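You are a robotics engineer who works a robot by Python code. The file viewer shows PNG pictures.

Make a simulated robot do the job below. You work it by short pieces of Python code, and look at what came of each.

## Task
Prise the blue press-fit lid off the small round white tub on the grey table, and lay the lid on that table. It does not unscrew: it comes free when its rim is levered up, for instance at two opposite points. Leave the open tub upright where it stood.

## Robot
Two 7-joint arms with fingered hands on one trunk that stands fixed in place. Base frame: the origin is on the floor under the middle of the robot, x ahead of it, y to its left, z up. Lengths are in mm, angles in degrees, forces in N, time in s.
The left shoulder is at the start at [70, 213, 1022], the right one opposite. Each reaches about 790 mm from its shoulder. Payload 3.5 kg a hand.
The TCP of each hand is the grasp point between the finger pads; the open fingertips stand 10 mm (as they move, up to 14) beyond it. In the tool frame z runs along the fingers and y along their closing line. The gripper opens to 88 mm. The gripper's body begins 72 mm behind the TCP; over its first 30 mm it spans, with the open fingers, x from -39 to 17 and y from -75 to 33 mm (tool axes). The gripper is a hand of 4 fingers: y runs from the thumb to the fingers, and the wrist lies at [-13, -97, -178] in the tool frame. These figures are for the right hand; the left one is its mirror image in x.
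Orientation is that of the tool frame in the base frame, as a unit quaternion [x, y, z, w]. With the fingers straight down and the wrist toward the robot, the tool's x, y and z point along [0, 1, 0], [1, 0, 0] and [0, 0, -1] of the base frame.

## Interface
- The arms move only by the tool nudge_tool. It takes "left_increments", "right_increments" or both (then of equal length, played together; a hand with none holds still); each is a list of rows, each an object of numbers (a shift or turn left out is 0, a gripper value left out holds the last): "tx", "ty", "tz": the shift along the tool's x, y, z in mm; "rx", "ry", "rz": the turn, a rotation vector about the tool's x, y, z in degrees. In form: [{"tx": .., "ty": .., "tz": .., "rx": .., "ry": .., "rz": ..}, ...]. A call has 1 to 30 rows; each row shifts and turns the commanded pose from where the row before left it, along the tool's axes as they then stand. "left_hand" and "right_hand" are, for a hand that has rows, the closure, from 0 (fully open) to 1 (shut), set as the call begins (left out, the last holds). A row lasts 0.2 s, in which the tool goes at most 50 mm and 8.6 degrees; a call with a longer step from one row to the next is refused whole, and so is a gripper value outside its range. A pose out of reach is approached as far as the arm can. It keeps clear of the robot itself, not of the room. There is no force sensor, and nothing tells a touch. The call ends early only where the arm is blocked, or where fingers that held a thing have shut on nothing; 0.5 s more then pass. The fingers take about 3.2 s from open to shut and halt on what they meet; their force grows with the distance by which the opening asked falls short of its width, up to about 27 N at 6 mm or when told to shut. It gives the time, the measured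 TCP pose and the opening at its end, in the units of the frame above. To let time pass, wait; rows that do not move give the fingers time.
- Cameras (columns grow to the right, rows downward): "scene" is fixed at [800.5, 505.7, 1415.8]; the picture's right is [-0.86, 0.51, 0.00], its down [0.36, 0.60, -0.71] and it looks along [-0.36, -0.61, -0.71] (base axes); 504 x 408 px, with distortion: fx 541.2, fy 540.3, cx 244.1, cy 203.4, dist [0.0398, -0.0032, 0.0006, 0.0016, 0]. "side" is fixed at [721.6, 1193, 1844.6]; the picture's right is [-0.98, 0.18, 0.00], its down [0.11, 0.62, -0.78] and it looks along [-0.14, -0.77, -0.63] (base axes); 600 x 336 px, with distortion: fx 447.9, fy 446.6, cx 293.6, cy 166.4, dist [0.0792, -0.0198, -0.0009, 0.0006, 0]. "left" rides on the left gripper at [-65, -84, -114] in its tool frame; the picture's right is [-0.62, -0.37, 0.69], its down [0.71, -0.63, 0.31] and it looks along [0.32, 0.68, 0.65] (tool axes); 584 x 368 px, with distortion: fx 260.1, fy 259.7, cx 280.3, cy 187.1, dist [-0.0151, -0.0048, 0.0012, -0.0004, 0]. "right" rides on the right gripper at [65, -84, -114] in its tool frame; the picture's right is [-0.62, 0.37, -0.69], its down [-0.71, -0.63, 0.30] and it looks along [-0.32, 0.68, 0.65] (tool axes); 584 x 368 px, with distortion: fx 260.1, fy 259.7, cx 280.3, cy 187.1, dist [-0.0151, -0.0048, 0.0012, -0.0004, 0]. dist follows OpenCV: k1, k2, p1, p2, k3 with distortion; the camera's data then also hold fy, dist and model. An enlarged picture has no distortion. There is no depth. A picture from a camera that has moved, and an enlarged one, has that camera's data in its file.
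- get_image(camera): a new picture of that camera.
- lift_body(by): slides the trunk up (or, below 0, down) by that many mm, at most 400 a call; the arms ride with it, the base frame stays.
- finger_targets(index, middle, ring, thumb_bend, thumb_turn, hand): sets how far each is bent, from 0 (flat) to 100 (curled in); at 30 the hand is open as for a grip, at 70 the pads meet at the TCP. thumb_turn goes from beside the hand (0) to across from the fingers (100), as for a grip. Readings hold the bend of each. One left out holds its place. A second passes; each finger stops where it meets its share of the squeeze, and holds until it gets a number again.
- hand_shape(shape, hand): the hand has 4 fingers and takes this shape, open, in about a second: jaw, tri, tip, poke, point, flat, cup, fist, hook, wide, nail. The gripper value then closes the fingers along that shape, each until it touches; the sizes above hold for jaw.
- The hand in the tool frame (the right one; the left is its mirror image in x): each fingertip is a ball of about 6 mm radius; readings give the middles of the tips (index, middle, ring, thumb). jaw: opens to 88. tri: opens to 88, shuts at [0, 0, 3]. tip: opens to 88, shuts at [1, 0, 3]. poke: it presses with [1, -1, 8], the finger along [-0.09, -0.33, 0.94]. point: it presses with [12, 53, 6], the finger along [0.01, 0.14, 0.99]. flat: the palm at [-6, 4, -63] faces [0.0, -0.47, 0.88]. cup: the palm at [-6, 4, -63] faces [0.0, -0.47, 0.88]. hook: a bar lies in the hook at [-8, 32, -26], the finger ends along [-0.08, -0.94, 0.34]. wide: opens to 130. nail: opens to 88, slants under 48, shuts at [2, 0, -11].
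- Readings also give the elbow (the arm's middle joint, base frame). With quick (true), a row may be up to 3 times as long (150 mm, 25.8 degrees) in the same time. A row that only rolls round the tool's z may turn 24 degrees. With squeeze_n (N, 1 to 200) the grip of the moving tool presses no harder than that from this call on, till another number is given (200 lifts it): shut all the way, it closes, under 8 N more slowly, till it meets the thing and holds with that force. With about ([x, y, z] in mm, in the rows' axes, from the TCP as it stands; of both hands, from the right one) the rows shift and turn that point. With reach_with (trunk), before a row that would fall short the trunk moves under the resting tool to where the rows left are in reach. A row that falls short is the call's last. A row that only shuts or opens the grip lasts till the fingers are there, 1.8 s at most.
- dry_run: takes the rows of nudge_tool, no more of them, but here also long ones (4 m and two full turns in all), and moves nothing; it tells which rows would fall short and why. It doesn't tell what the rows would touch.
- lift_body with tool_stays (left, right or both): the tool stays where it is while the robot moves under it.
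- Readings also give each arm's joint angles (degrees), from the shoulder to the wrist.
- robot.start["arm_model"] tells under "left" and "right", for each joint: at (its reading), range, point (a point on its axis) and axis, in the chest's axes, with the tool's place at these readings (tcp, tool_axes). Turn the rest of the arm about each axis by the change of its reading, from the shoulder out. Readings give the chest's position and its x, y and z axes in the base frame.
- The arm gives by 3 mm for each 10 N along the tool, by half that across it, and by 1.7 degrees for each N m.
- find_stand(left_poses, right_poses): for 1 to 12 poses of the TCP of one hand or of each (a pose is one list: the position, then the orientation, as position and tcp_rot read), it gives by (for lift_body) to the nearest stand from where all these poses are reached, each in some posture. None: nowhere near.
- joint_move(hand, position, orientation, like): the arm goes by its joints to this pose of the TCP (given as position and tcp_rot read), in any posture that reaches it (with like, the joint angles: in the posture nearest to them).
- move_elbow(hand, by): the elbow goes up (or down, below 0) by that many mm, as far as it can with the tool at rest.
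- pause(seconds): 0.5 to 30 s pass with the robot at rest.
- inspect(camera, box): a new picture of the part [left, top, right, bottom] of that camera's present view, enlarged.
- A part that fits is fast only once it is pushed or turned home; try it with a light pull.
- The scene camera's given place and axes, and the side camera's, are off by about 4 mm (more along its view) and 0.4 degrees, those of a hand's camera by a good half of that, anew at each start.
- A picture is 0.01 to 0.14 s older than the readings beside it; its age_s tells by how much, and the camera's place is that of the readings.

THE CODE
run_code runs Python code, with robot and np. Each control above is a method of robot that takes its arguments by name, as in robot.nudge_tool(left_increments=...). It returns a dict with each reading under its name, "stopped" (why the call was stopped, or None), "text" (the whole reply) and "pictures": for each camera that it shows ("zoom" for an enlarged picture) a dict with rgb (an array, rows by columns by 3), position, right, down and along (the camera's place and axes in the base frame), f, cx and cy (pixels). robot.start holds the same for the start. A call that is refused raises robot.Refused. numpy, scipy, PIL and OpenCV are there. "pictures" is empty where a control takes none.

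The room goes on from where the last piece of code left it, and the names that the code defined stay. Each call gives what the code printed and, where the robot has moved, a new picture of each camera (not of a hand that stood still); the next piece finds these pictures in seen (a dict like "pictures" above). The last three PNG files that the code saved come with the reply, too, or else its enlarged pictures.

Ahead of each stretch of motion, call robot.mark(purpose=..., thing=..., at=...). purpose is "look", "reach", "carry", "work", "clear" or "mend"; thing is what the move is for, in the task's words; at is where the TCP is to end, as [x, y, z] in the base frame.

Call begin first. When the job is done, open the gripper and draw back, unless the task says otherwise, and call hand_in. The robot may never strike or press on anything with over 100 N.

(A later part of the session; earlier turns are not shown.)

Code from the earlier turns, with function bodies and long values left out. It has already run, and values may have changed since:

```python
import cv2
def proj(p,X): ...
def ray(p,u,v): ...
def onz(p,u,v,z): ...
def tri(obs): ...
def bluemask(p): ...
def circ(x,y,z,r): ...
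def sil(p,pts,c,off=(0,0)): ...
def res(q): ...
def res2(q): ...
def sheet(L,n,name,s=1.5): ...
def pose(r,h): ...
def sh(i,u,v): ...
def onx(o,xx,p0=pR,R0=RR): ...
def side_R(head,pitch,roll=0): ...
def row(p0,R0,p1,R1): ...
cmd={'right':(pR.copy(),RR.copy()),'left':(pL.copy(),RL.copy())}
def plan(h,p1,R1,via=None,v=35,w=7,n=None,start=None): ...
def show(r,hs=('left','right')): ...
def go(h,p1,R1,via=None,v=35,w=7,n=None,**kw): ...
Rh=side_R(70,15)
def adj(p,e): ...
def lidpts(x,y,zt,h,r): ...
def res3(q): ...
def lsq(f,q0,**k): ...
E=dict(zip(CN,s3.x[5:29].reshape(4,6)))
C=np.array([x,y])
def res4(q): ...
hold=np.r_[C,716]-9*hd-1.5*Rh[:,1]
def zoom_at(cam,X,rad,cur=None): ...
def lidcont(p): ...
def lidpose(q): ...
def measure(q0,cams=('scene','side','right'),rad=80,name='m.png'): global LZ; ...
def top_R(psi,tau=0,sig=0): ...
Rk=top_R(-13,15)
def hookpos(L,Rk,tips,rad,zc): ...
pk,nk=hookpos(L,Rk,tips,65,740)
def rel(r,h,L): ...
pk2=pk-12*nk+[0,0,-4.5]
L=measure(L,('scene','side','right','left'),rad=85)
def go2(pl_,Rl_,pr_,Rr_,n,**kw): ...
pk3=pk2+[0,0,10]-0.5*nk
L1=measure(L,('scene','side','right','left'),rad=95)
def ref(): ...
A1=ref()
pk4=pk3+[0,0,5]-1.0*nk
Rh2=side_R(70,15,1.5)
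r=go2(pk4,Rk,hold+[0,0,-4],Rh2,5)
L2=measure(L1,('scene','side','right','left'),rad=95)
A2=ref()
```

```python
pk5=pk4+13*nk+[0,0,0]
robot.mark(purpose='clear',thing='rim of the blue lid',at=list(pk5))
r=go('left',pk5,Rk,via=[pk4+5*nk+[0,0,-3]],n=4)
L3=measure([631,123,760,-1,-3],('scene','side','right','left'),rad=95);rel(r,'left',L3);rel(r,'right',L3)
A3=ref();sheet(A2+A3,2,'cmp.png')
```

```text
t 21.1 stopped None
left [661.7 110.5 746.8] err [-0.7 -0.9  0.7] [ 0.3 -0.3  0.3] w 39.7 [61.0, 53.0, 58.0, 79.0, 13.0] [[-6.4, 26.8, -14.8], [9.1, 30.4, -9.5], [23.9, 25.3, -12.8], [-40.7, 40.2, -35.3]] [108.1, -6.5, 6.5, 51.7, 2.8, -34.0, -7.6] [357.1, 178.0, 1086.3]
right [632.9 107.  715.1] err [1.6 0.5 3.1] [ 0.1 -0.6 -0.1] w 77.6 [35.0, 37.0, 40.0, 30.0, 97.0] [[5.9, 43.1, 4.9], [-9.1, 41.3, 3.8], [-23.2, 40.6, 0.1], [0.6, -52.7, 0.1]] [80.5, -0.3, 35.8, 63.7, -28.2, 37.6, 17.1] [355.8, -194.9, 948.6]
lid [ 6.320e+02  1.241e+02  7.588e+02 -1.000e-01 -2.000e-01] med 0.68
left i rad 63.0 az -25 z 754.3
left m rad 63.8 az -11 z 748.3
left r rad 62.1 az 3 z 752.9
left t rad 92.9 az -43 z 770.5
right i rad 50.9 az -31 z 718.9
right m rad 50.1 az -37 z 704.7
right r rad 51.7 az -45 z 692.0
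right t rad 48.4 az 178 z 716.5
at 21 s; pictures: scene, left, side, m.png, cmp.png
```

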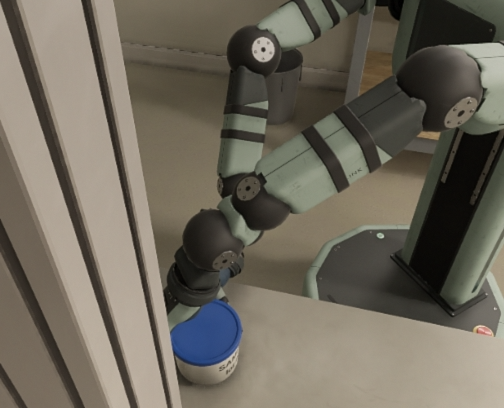

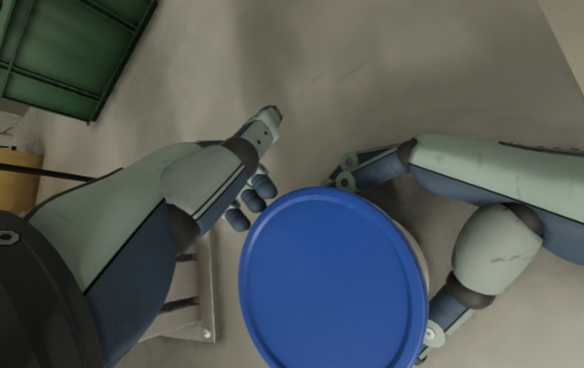

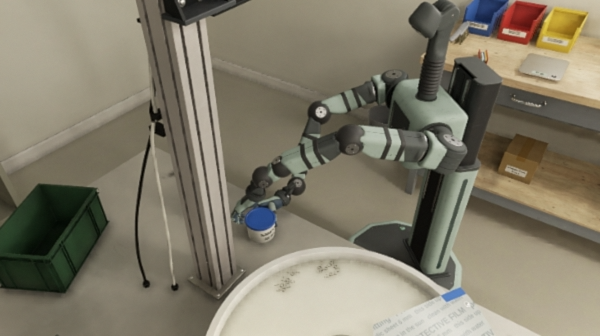

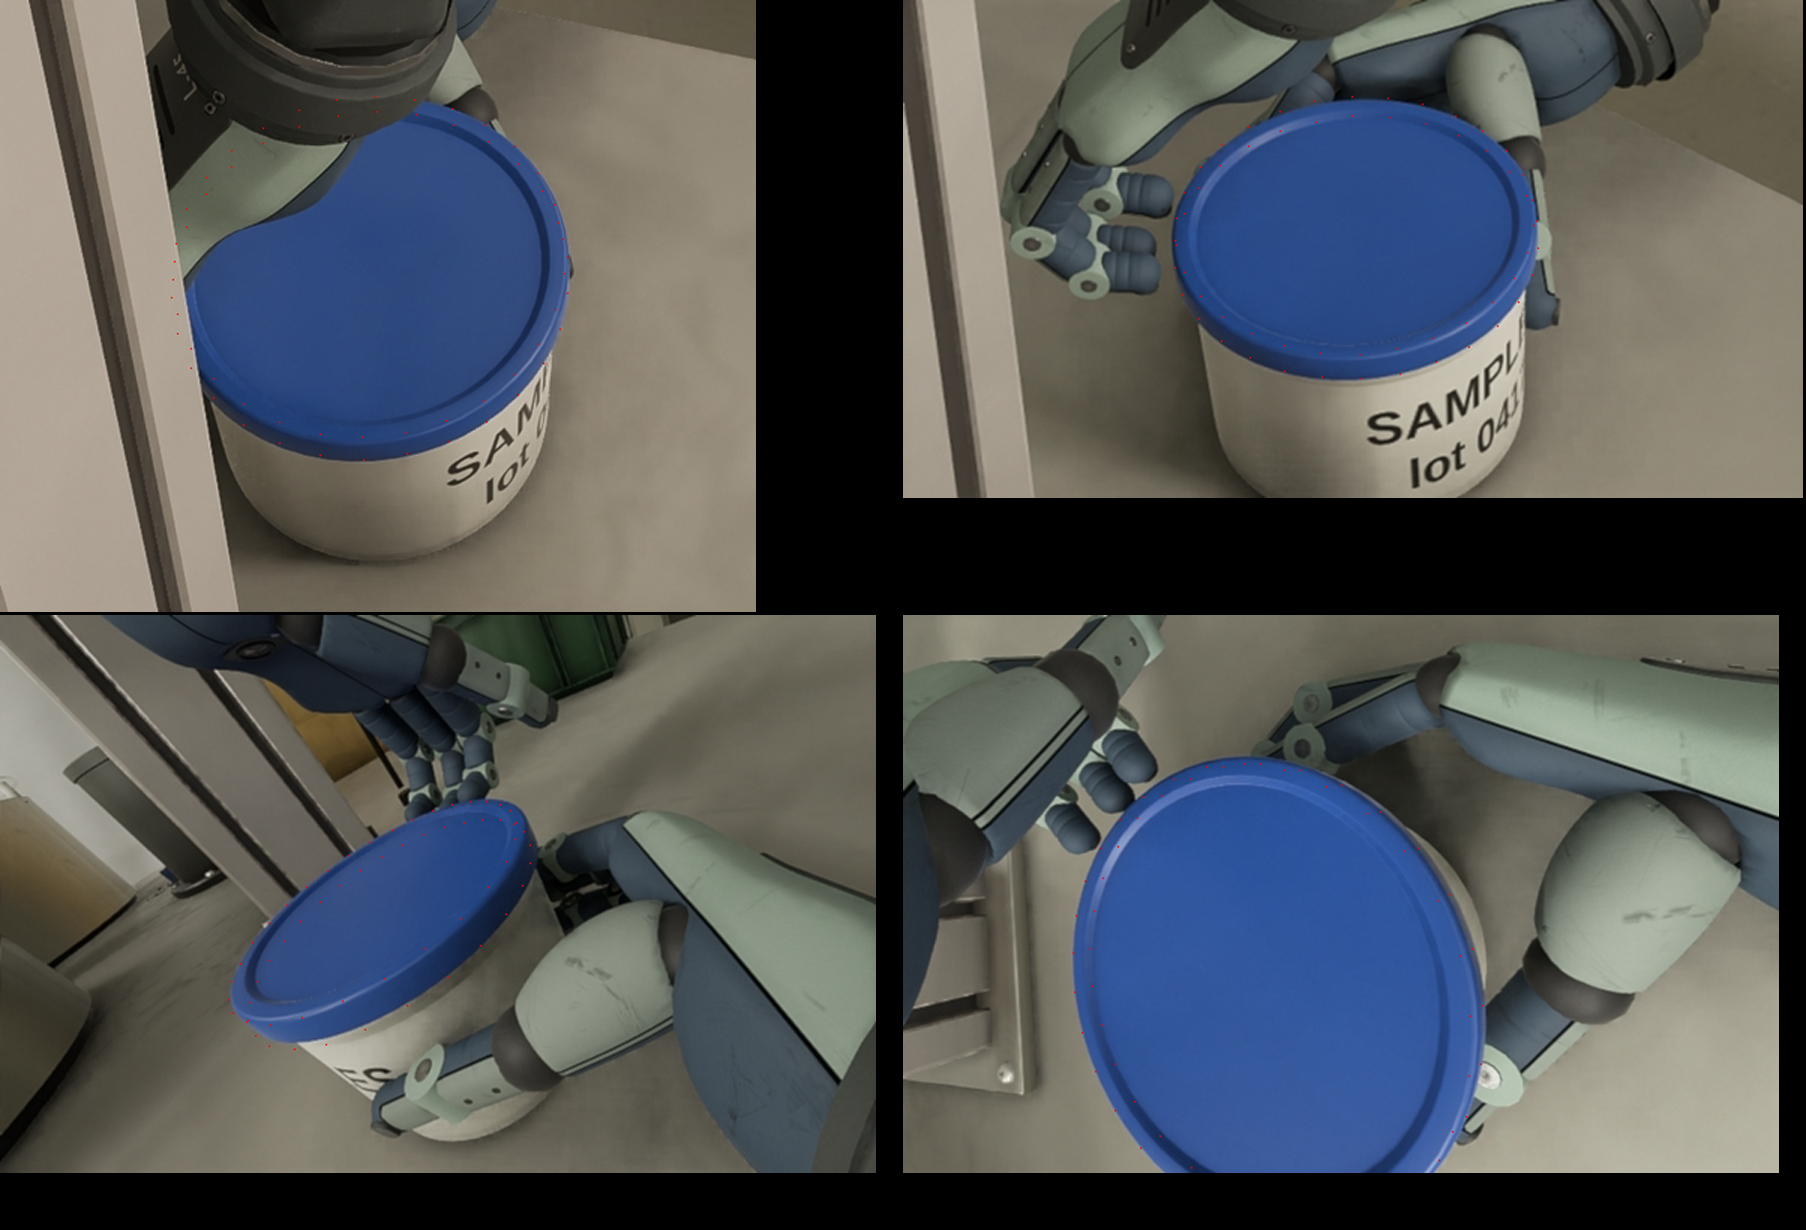

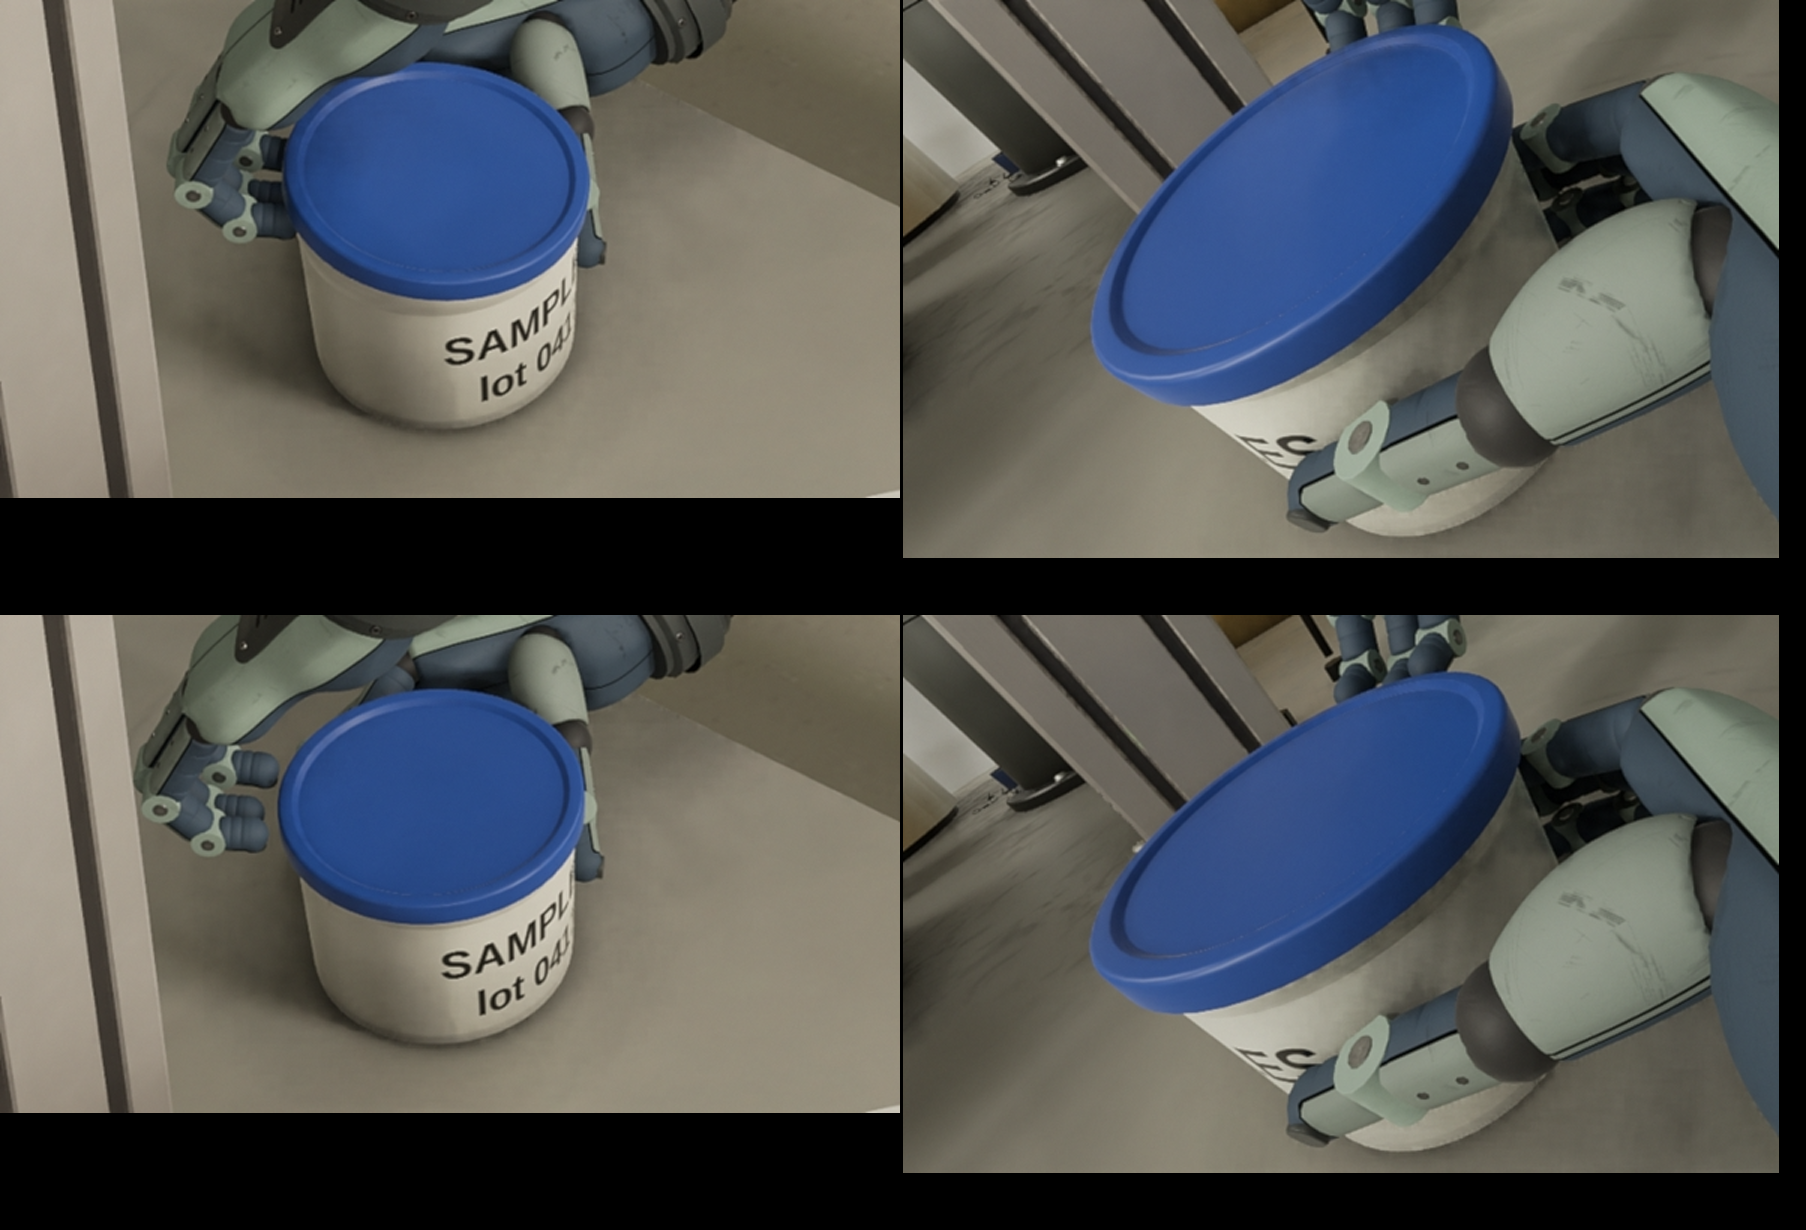

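```python
Rg=top_R(-18,1)
pg=np.r_[L3[:2],749]-4.5*Rg[:,0]-4*top_R(-18)[:,1]
hov=pg+[0,0,42]
via=[pk5+2*nk+[0,0,50]]
d_=robot.dry_run(left_increments=plan('left',hov,Rg,via=via,v=20,w=5)+plan('left',pg,Rg,start=(hov,Rg),v=15));print(d_['text'])
if 'every row' in d_['text']:
    robot.mark(purpose='reach',thing='blue lid',at=list(pg))
    r=go('left',hov,Rg,via=via,v=20,w=5)
    r=robot.hand_shape(shape='wide',hand='left');show(r)
    L4=measure(L3,('scene','side','right','left'),rad=110);rel(r,'left',L4)
```

```text
every row is in reach
left fingertips at the last pose, as now bent (base frame): [[651.0, 107.0, 764.0], [659.0, 120.0, 759.0], [659.0, 134.0, 763.0], [653.0, 69.0, 785.0]]
t 22.6 stopped None
left [624.9 119.6 794.2] err [-1.9 -1.4  3.2] [-0.2 -0.1  0.2] w 39.7 [60.0, 53.0, 58.0, 79.0, 13.0] [[-6.4, 26.8, -14.8], [9.1, 30.4, -9.5], [23.9, 25.3, -12.8], [-40.7, 40.2, -35.3]] [126.6, -1.2, 7.2, 85.4, -3.5, -5.9, -12.8] [322.7, 202.3, 1175.2]
right [633.2 106.8 715. ] err [1.9 0.3 3. ] [ 0.1 -0.7 -0.1] w 77.6 [35.0, 37.0, 40.0, 30.0, 97.0] [[5.9, 43.1, 4.9], [-9.1, 41.3, 3.8], [-22.6, 39.8, 1.4], [0.6, -52.7, 0.1]] [80.5, -0.3, 35.8, 63.6, -28.1, 37.6, 17.1] [354.9, -193.4, 951.1]
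t 23.5 stopped None
left [626.  120.4 792.4] err [-0.8 -0.6  1.4] [-0.2 -0.1  0.2] w 108.0 [15.0, 18.0, 16.0, 3.0, 80.0] [[-5.3, 68.3, -11.0], [8.4, 67.5, -9.1], [22.9, 67.6, -10.9], [-5.9, -65.6, -7.8]] [126.4, -1.2, 7.2, 85.2, -3.5, -6.0, -12.8] [324.1, 198.5, 1172.0]
right [633.2 106.8 715. ] err [1.9 0.3 3. ] [-0.1 -0.7 -0. ] w 77.6 [35.0, 37.0, 40.0, 30.0, 97.0] [[5.9, 43.1, 4.9], [-9.1, 41.3, 3.8], [-22.6, 39.8, 1.4], [0.6, -52.7, 0.1]] [80.5, -0.3, 35.9, 63.6, -28.1, 37.6, 17.1] [354.9, -193.4, 951.1]
lid [ 6.324e+02  1.237e+02  7.586e+02 -2.000e-01  2.000e-01] med 0.6
left i rad 64.2 az -27 z 802.4
left m rad 62.6 az -15 z 800.4
left r rad 65.2 az -2 z 802.2
left t rad 71.4 az 171 z 801.2
at 24 s; pictures: scene, left, side, m.png
```

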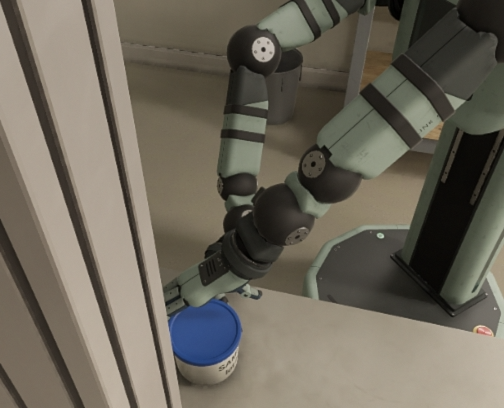

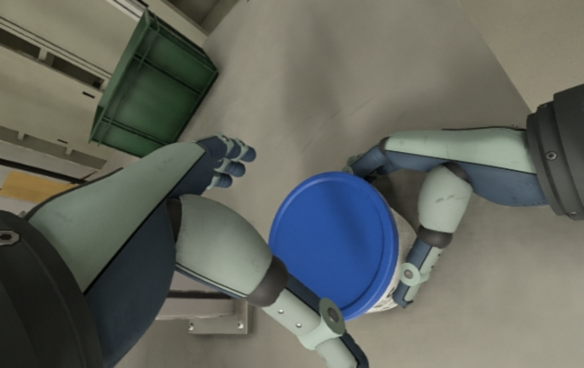

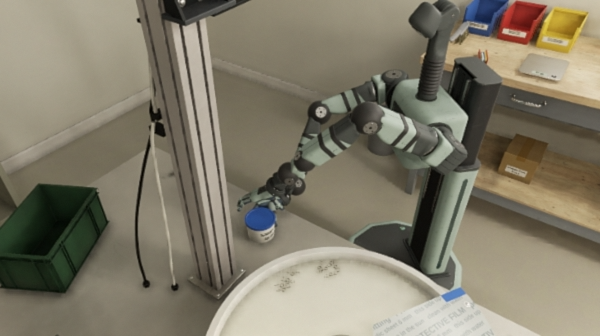

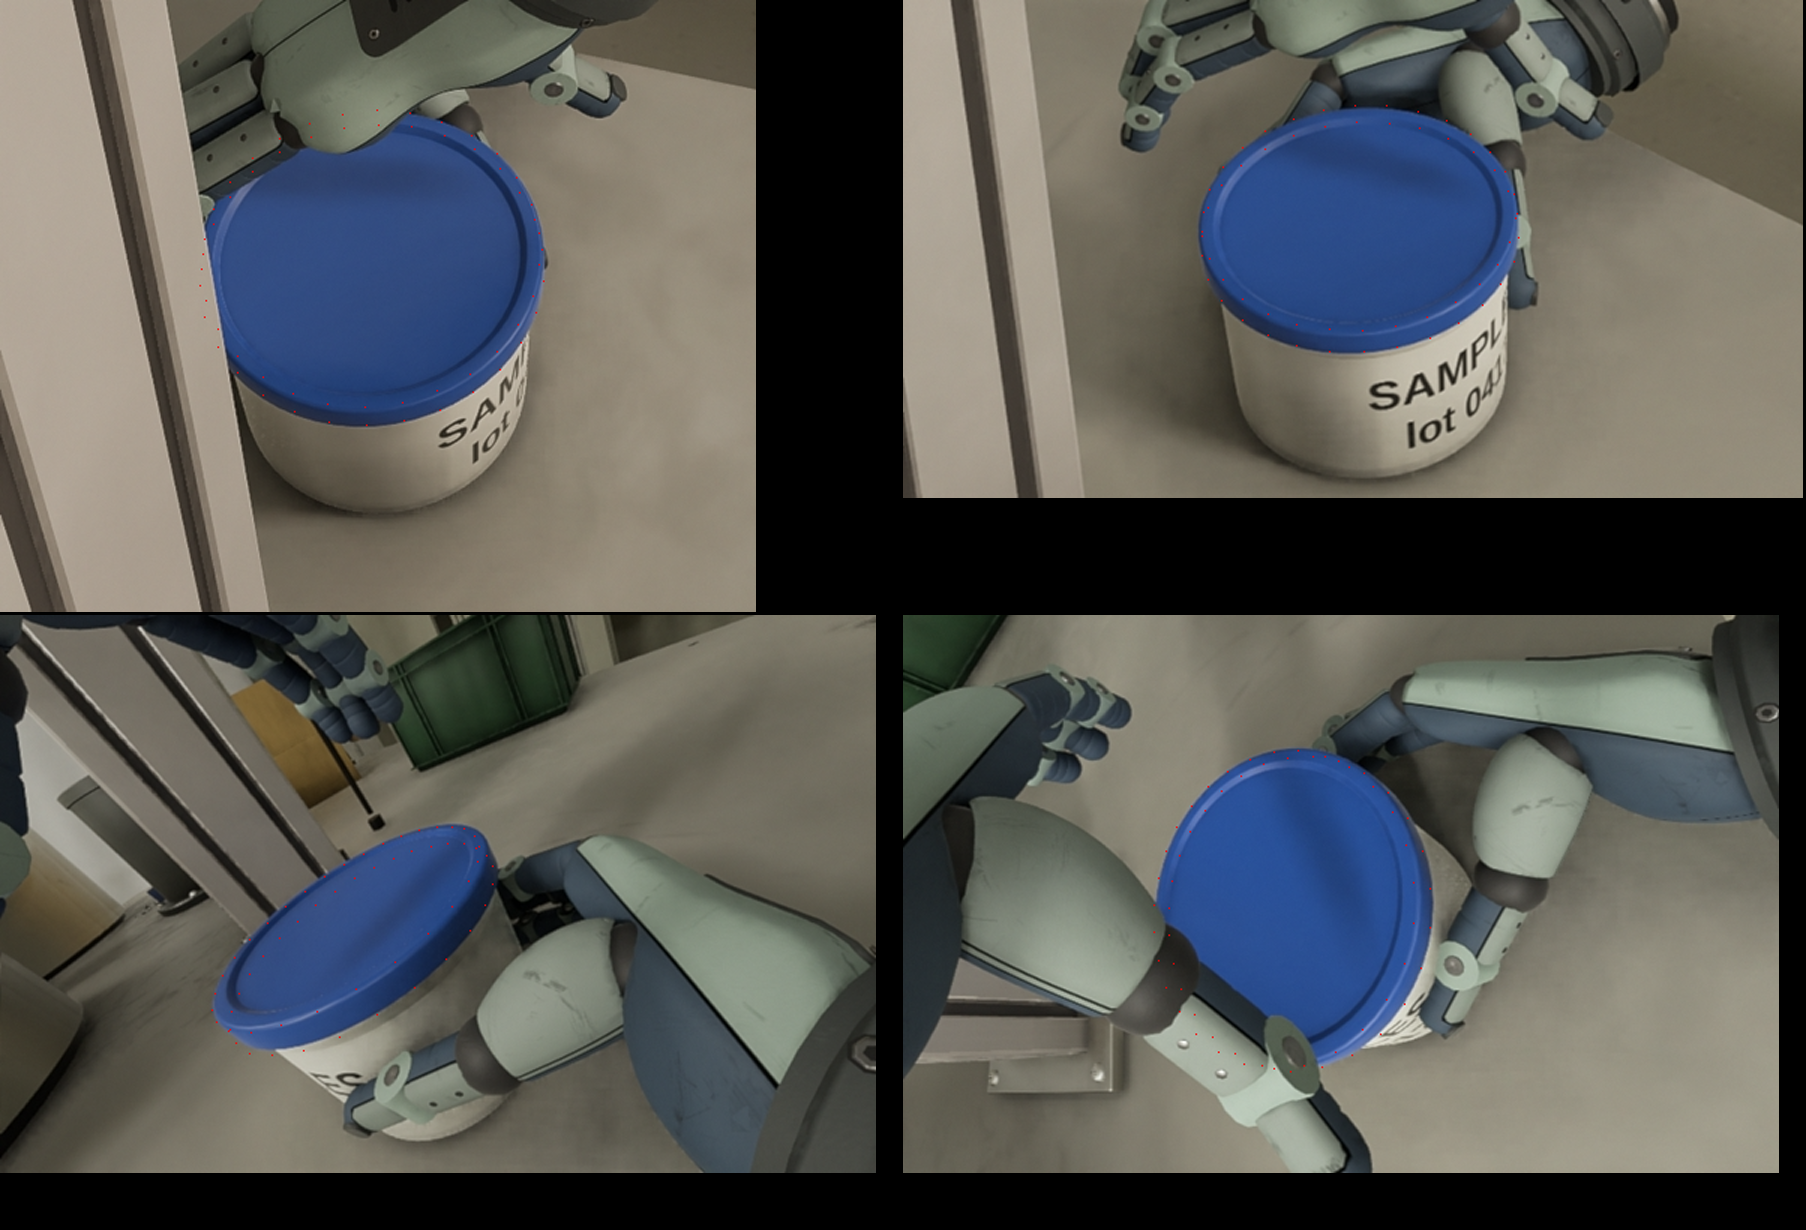

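```python
pg=pg+[1.0,0.2,-0.5]
robot.mark(purpose='reach',thing='blue lid',at=list(pg))
r=go('left',pg,Rg,v=14);rel(r,'left',L4)
r=robot.nudge_tool(left_increments=[{}],left_hand=1.0,squeeze_n=8);show(r)
L5=measure(L4,('scene','side','right','left'),rad=95);rel(r,'left',L5)
```

```text
t 25.8 stopped None
left [627.9 120.7 751.6] err [ 0.1 -0.5  3.1] [-0.2  0.1  0.2] w 129.9 [13.0, 15.0, 12.0, 0.0, 100.0] [[-5.3, 69.1, -11.7], [8.5, 71.0, -10.8], [22.5, 71.3, -14.1], [-1.0, -70.9, -12.8]] [120.1, -1.5, 6.7, 82.5, -3.8, -2.4, -13.4] [341.0, 202.4, 1144.8]
right [633.1 106.9 715.1] err [1.8 0.4 3.1] [ 0.1 -0.7 -0.1] w 77.6 [35.0, 37.0, 39.0, 30.0, 97.0] [[5.9, 43.1, 4.9], [-9.1, 41.3, 3.8], [-22.6, 39.8, 1.4], [0.6, -52.7, 0.1]] [80.5, -0.3, 35.9, 63.6, -28.1, 37.6, 17.1] [354.9, -193.4, 951.1]
left i rad 66.6 az -26 z 762.1
left m rad 68.0 az -14 z 761.1
left r rad 70.6 az -3 z 764.3
left t rad 74.2 az 166 z 765.7
t 28.1 stopped None
left [628.4 120.  750.7] err [ 0.6 -1.2  2.2] [-0.2 -0.1  0.2] w 104.4 [24.0, 25.0, 26.0, 4.0, 99.0] [[-5.1, 58.9, -3.4], [9.7, 58.1, -1.3], [24.0, 55.3, -3.1], [-0.8, -55.0, -2.4]] [120.1, -1.5, 6.7, 82.5, -3.8, -2.4, -13.5] [341.0, 202.4, 1144.8]
right [632.9 106.8 714.9] err [1.6 0.3 2.9] [ 0.  -0.7  0.1] w 77.6 [35.0, 37.0, 39.0, 30.0, 97.0] [[5.9, 43.1, 4.9], [-8.5, 42.6, 4.2], [-22.6, 39.8, 1.4], [0.6, -52.7, 0.1]] [80.5, -0.3, 35.7, 63.6, -28.3, 37.6, 17.0] [358.5, -193.0, 950.7]
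lid [631.  124.4 758.4  -1.   -1. ] med 1.02
left i rad 58.7 az -28 z 753.2
left m rad 57.2 az -13 z 751.1
left r rad 57.5 az 2 z 752.9
left t rad 56.3 az 168 z 753.9
at 28 s; pictures: scene, left, side, m.png
```

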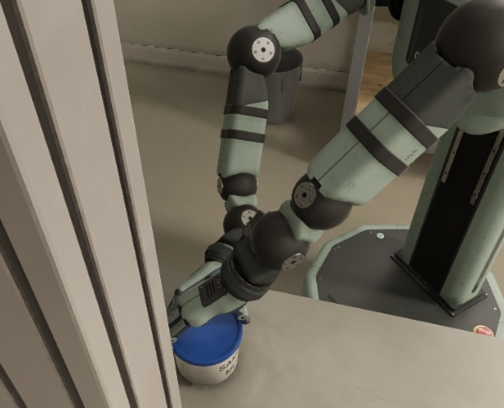

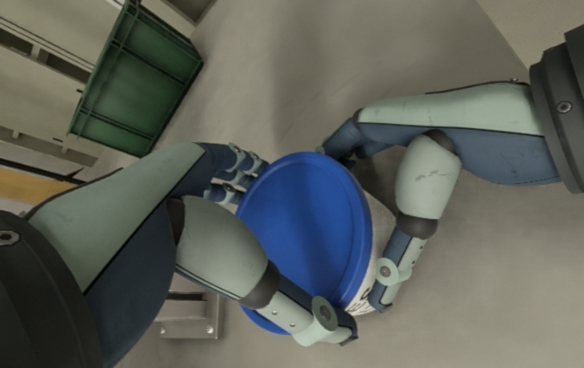

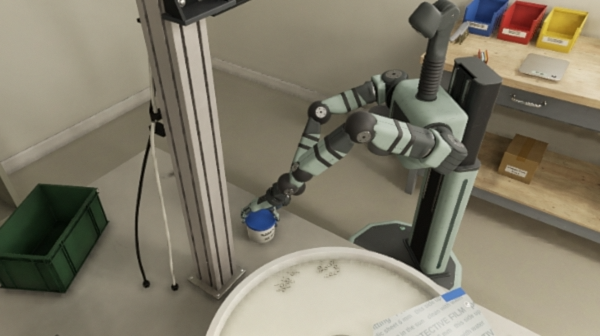

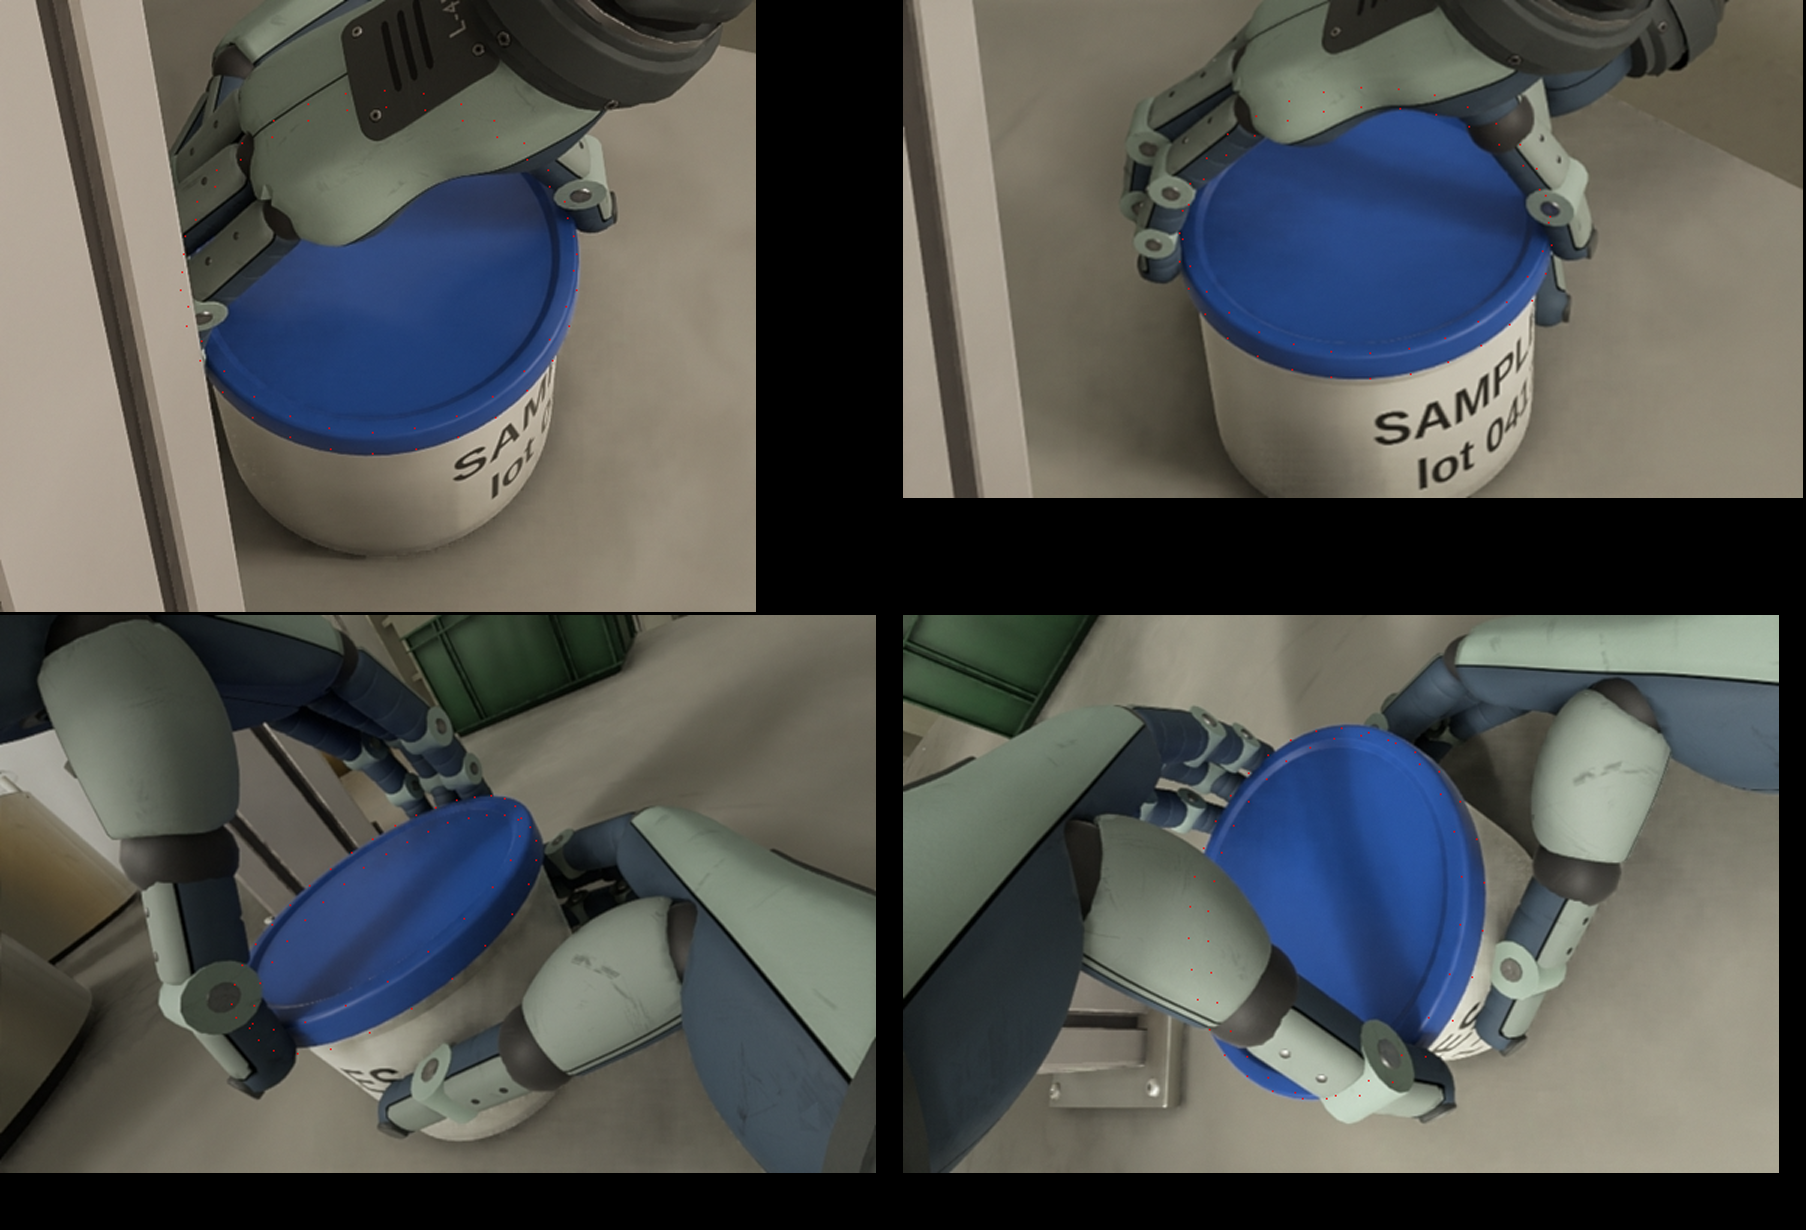

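```python
up=pg+[0,0,26]
robot.mark(purpose='carry',thing='blue lid',at=list(up))
r=go('left',up,Rg,n=6)
L6=measure(L5+[0,0,24,0,0],('scene','side','right','left'),rad=100);rel(r,'left',L6)
```

```text
t 29.6 stopped None
left [626.  120.4 773.8] err [-1.8 -0.8 -0.7] [-0.2  0.1  0.2] w 103.1 [24.0, 25.0, 26.0, 7.0, 99.0] [[-5.5, 57.9, -2.3], [9.7, 58.1, -1.3], [22.4, 55.0, -1.8], [-1.1, -56.0, -1.8]] [123.8, -1.3, 6.9, 84.1, -3.7, -4.6, -13.1] [331.5, 200.6, 1163.0]
right [633.3 106.7 715. ] err [2.  0.2 3. ] [-0.1 -0.7 -0. ] w 77.6 [35.0, 37.0, 39.0, 30.0, 97.0] [[5.9, 43.1, 4.9], [-9.0, 42.1, 4.2], [-22.6, 39.8, 1.4], [0.6, -52.7, 0.1]] [80.5, -0.3, 35.8, 63.6, -28.1, 37.6, 17.1] [356.6, -194.1, 949.3]
lid [ 6.290e+02  1.252e+02  7.830e+02  4.000e-01 -6.000e-01] med 1.49
left i rad 57.6 az -29 z 775.1
left m rad 56.8 az -14 z 774.0
left r rad 56.2 az -0 z 774.5
left t rad 57.8 az 169 z 776.6
at 30 s; pictures: scene, left, side, m.png
```

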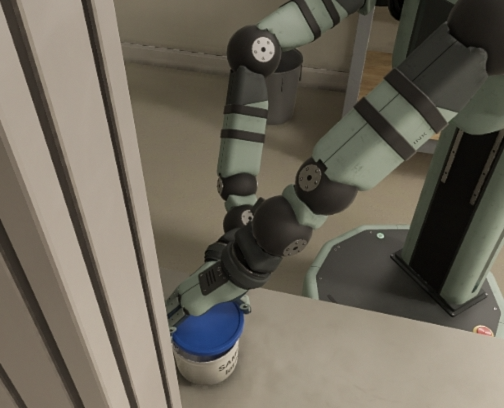

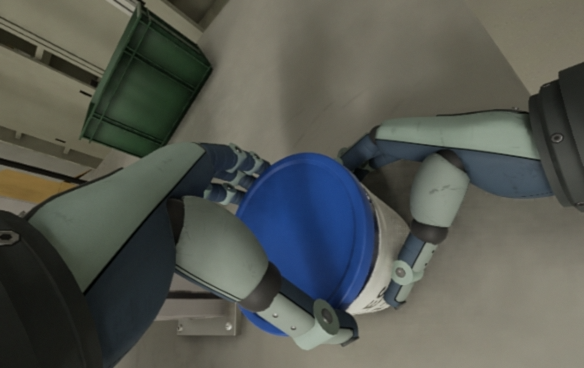

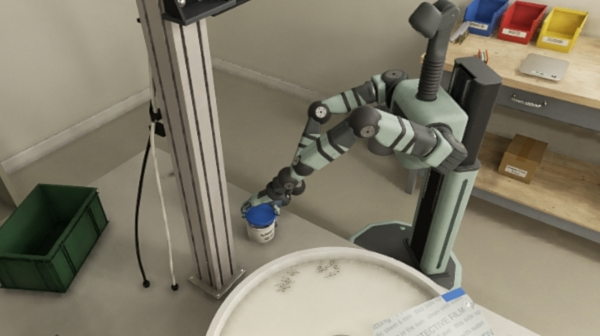

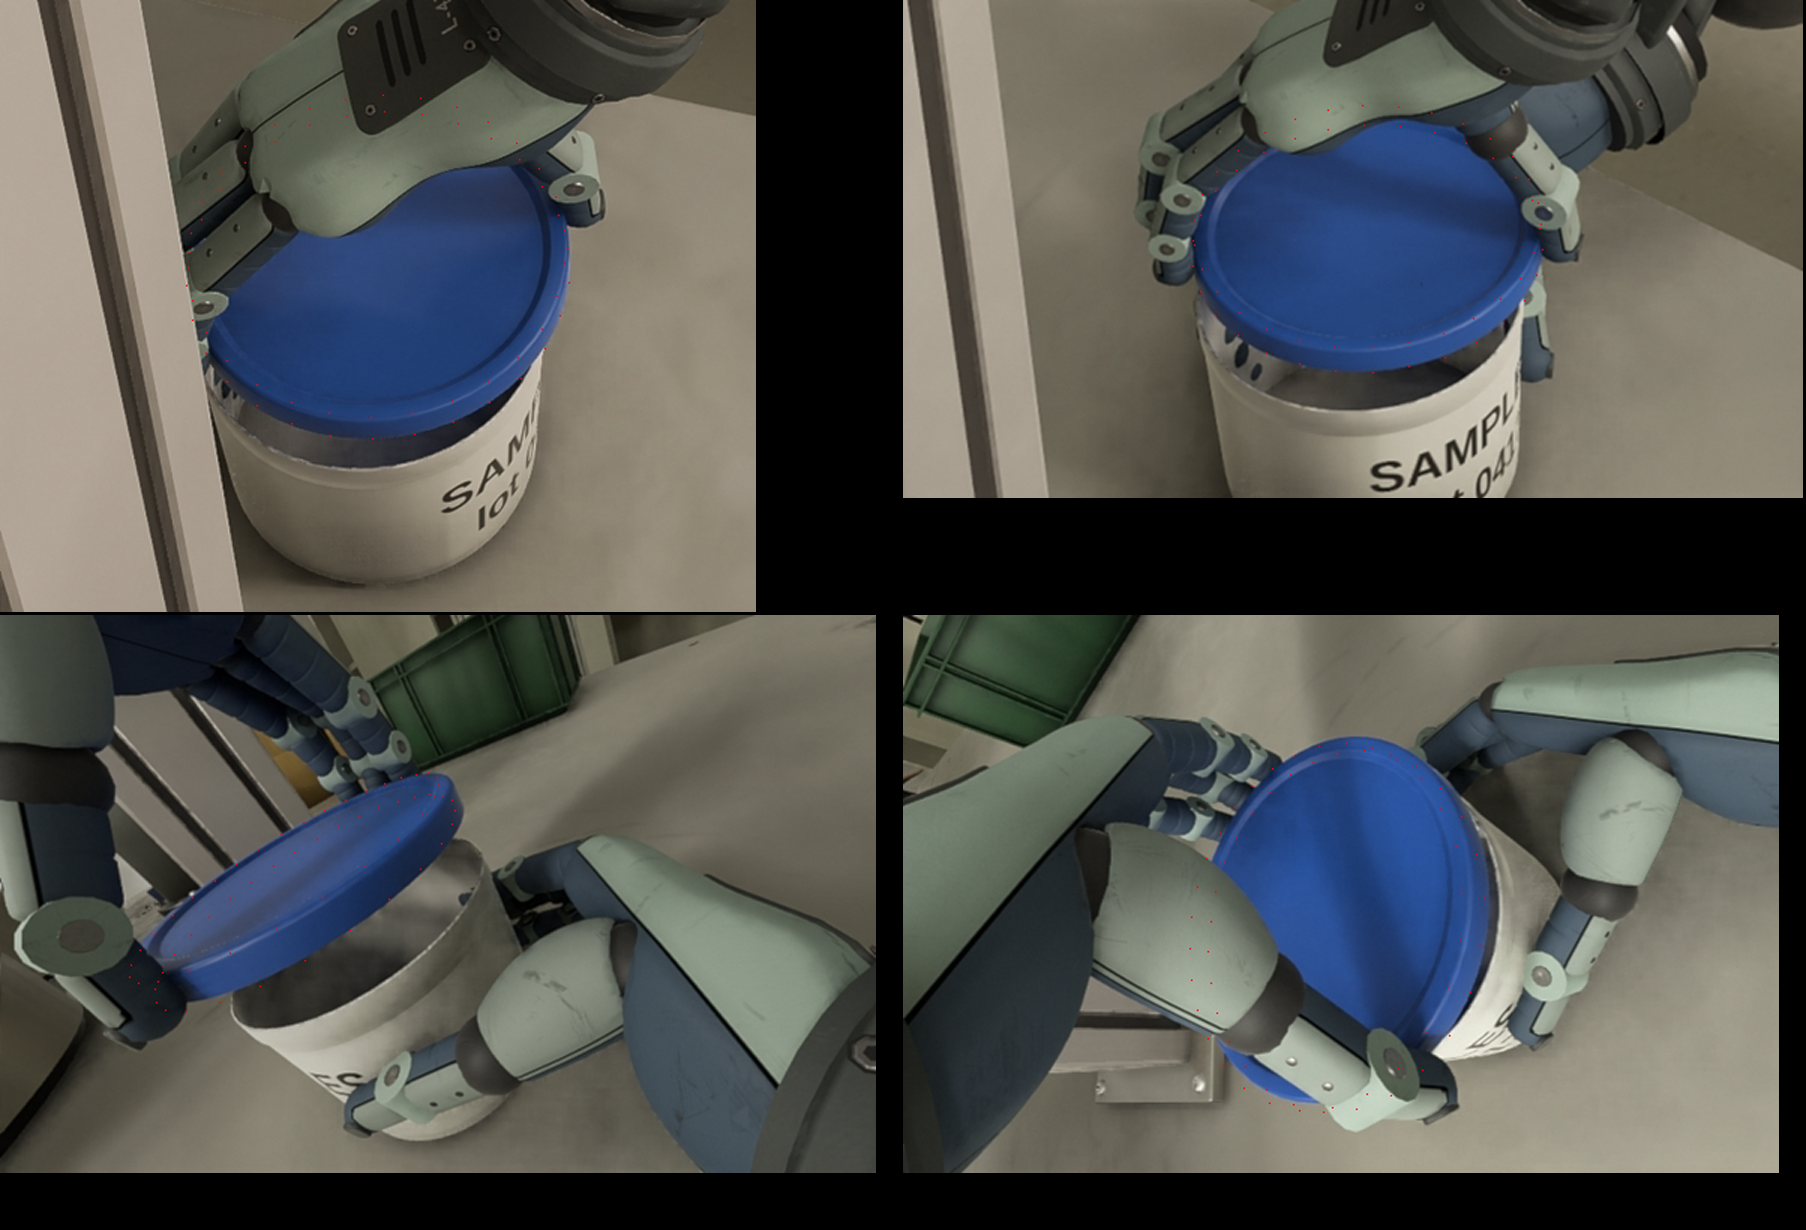

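```python
pd=np.array([568,265,686.])
via=[[568,265,790],[568,265,745]]
d_=robot.dry_run(left_increments=plan('left',pd,Rg,via=via,v=24));print(d_['text'])
if 'every row' in d_['text']:
    robot.mark(purpose='carry',thing='blue lid',at=[568,265,684])
    r=go('left',pd,Rg,via=via,v=24)
    L7=measure([572,269,696,0,0],('scene','right','left'),rad=100);rel(r,'left',L7)
```

```text
every row is in reach
left fingertips at the last pose, as now bent (base frame): [[621.0, 241.0, 689.0], [626.0, 256.0, 688.0], [627.0, 269.0, 688.0], [514.0, 281.0, 690.0]]
t 32.4 stopped stopped in row 11 (left hand): the held thing left the tool; the commanded pose is now the measured one
left [569.5 262.5 726.9] err [ 1.5 -2.5 40.9] [-0.3  0.   0.2] w 76.8 [36.0, 37.0, 39.0, 33.0, 97.0] [[-4.8, 43.3, 3.8], [9.3, 41.7, 3.0], [22.4, 41.3, 0.2], [-0.2, -48.4, 2.0]] [123.7, 15.6, -6.0, 96.2, -16.6, 4.3, -31.8] [323.3, 294.9, 1155.3]
right [632.9 106.5 715.5] err [ 1.6 -0.   3.5] [-0.3 -1.1  0. ] w 78.2 [35.0, 37.0, 39.0, 30.0, 97.0] [[4.6, 43.4, 3.9], [-9.0, 42.1, 4.2], [-22.6, 39.8, 1.4], [0.6, -52.7, 0.1]] [80.7, -0.2, 35.8, 63.8, -28.2, 37.8, 17.0] [357.2, -196.9, 949.3]
lid [583.3 247.8 683.8 -54.1  16.2] med 12.84
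left i rad 26.1 az -7 z 722.4
left m rad 30.7 az 21 z 723.2
left r rad 40.0 az 36 z 725.9
left t rad 66.7 az 154 z 725.7
at 33 s; pictures: scene, left, side, m.png
```

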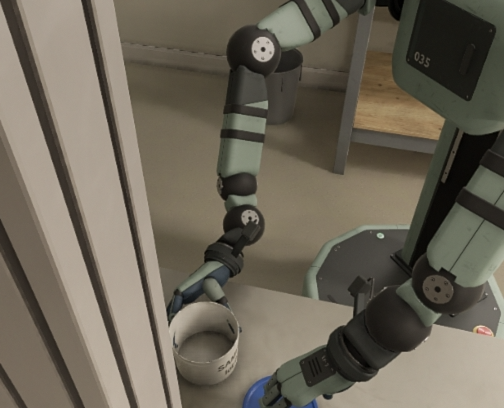

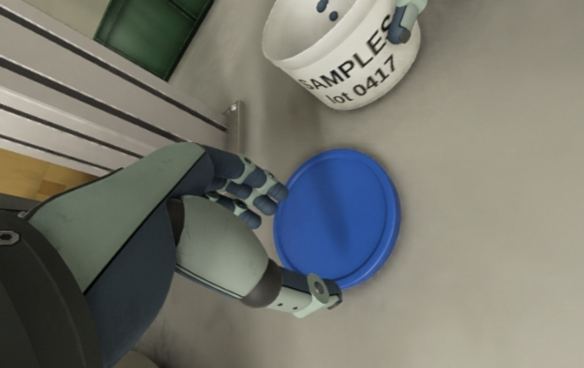

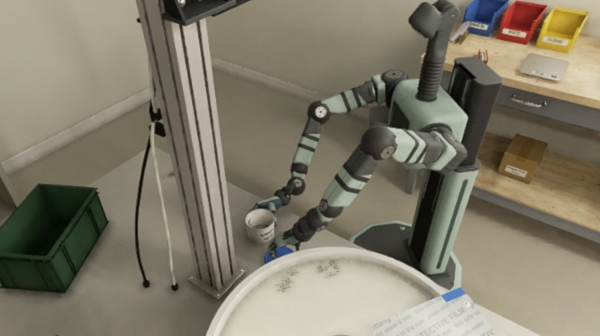

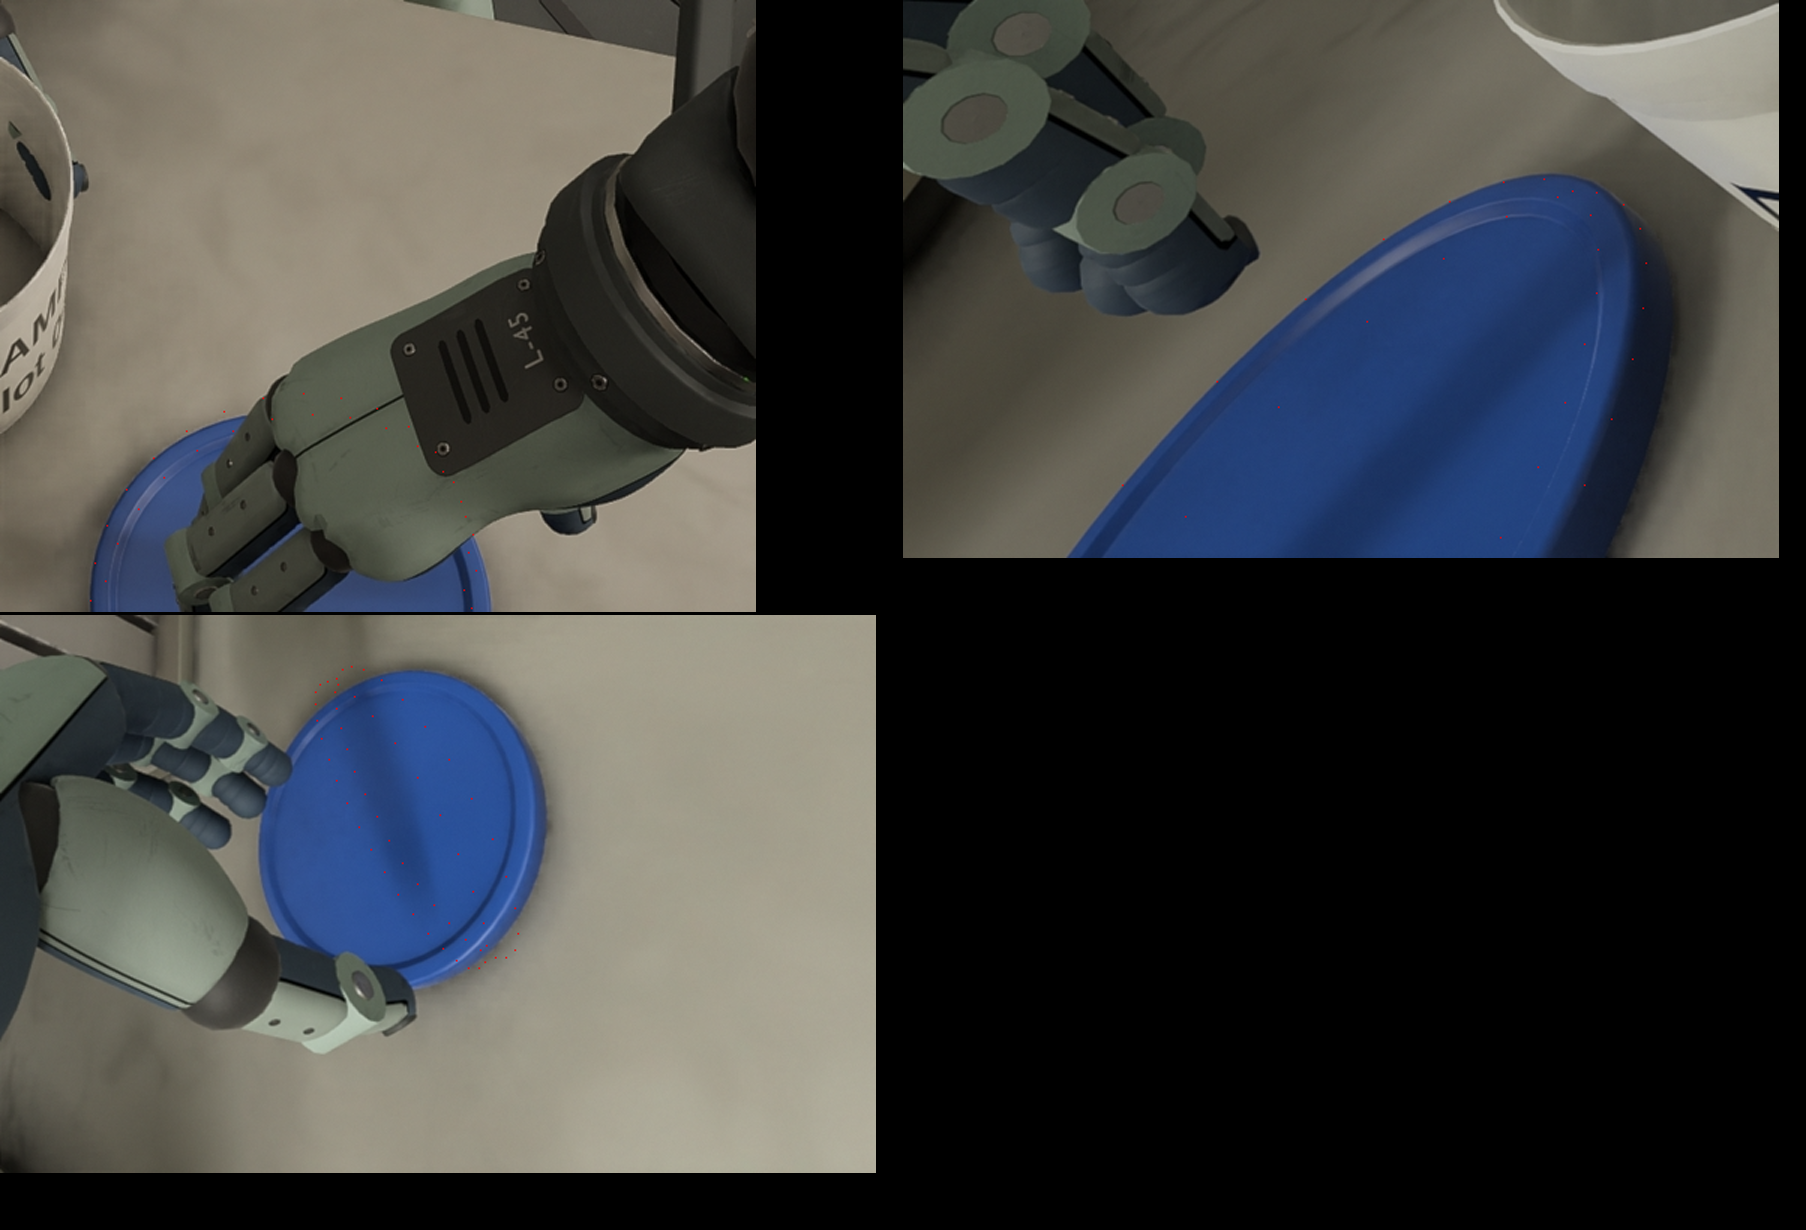

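```python
cmd['left']=pose(r,'left');print(r['text'][:300])
pL_=adj(seen['left'],E['left']);g=onz(pL_,336,218,688);print(g)
L7=measure(np.r_[g,0,0],('scene','side','left'),rad=90)
zs=[robot.inspect(camera='scene',box=[150,280,270,400])['pictures']['zoom'],robot.inspect(camera='side',box=[225,190,295,255])['pictures']['zoom']]
ims=[]
for z,c in zip(zs,('scene','side')):
    p=adj(z,E[c]);im=p['rgb'].copy()
    for cc,col in ((C,(255,0,0)),((632,123.7),(0,255,0))):
        for u,v in proj(p,np.r_[circ(*cc,682,45.3)[::3],circ(*cc,755,49)[::3]]): cv2.circle(im,(int(round(u)),int(round(v))),1,col,-1)
    ims.append(im)
sheet(ims,2,'t.png')
```

```text
t: 32.4
left_position: [569.5, 262.5, 726.9]
left_tcp_rot: [0.808, 0.589, -0.007, -0.005]
left_gripper_width: 76.8
left_shape: wide
left_bend: [36.0, 37.0, 39.0, 33.0, 97.0]
left_fingertips: [[-4.8, 43.3, 3.8], [9.3, 41.7, 3.0], [22.4, 41.3, 0.2], [-0.2, -48.4, 2.0]]
left_joint angles: [123.7, 15.6,
[575.38101541 246.2846193  688.        ]
lid [585.2 249.4 691.1   2.2  -0.7] med 0.88
at 35 s; pictures: m.png, t.png
```

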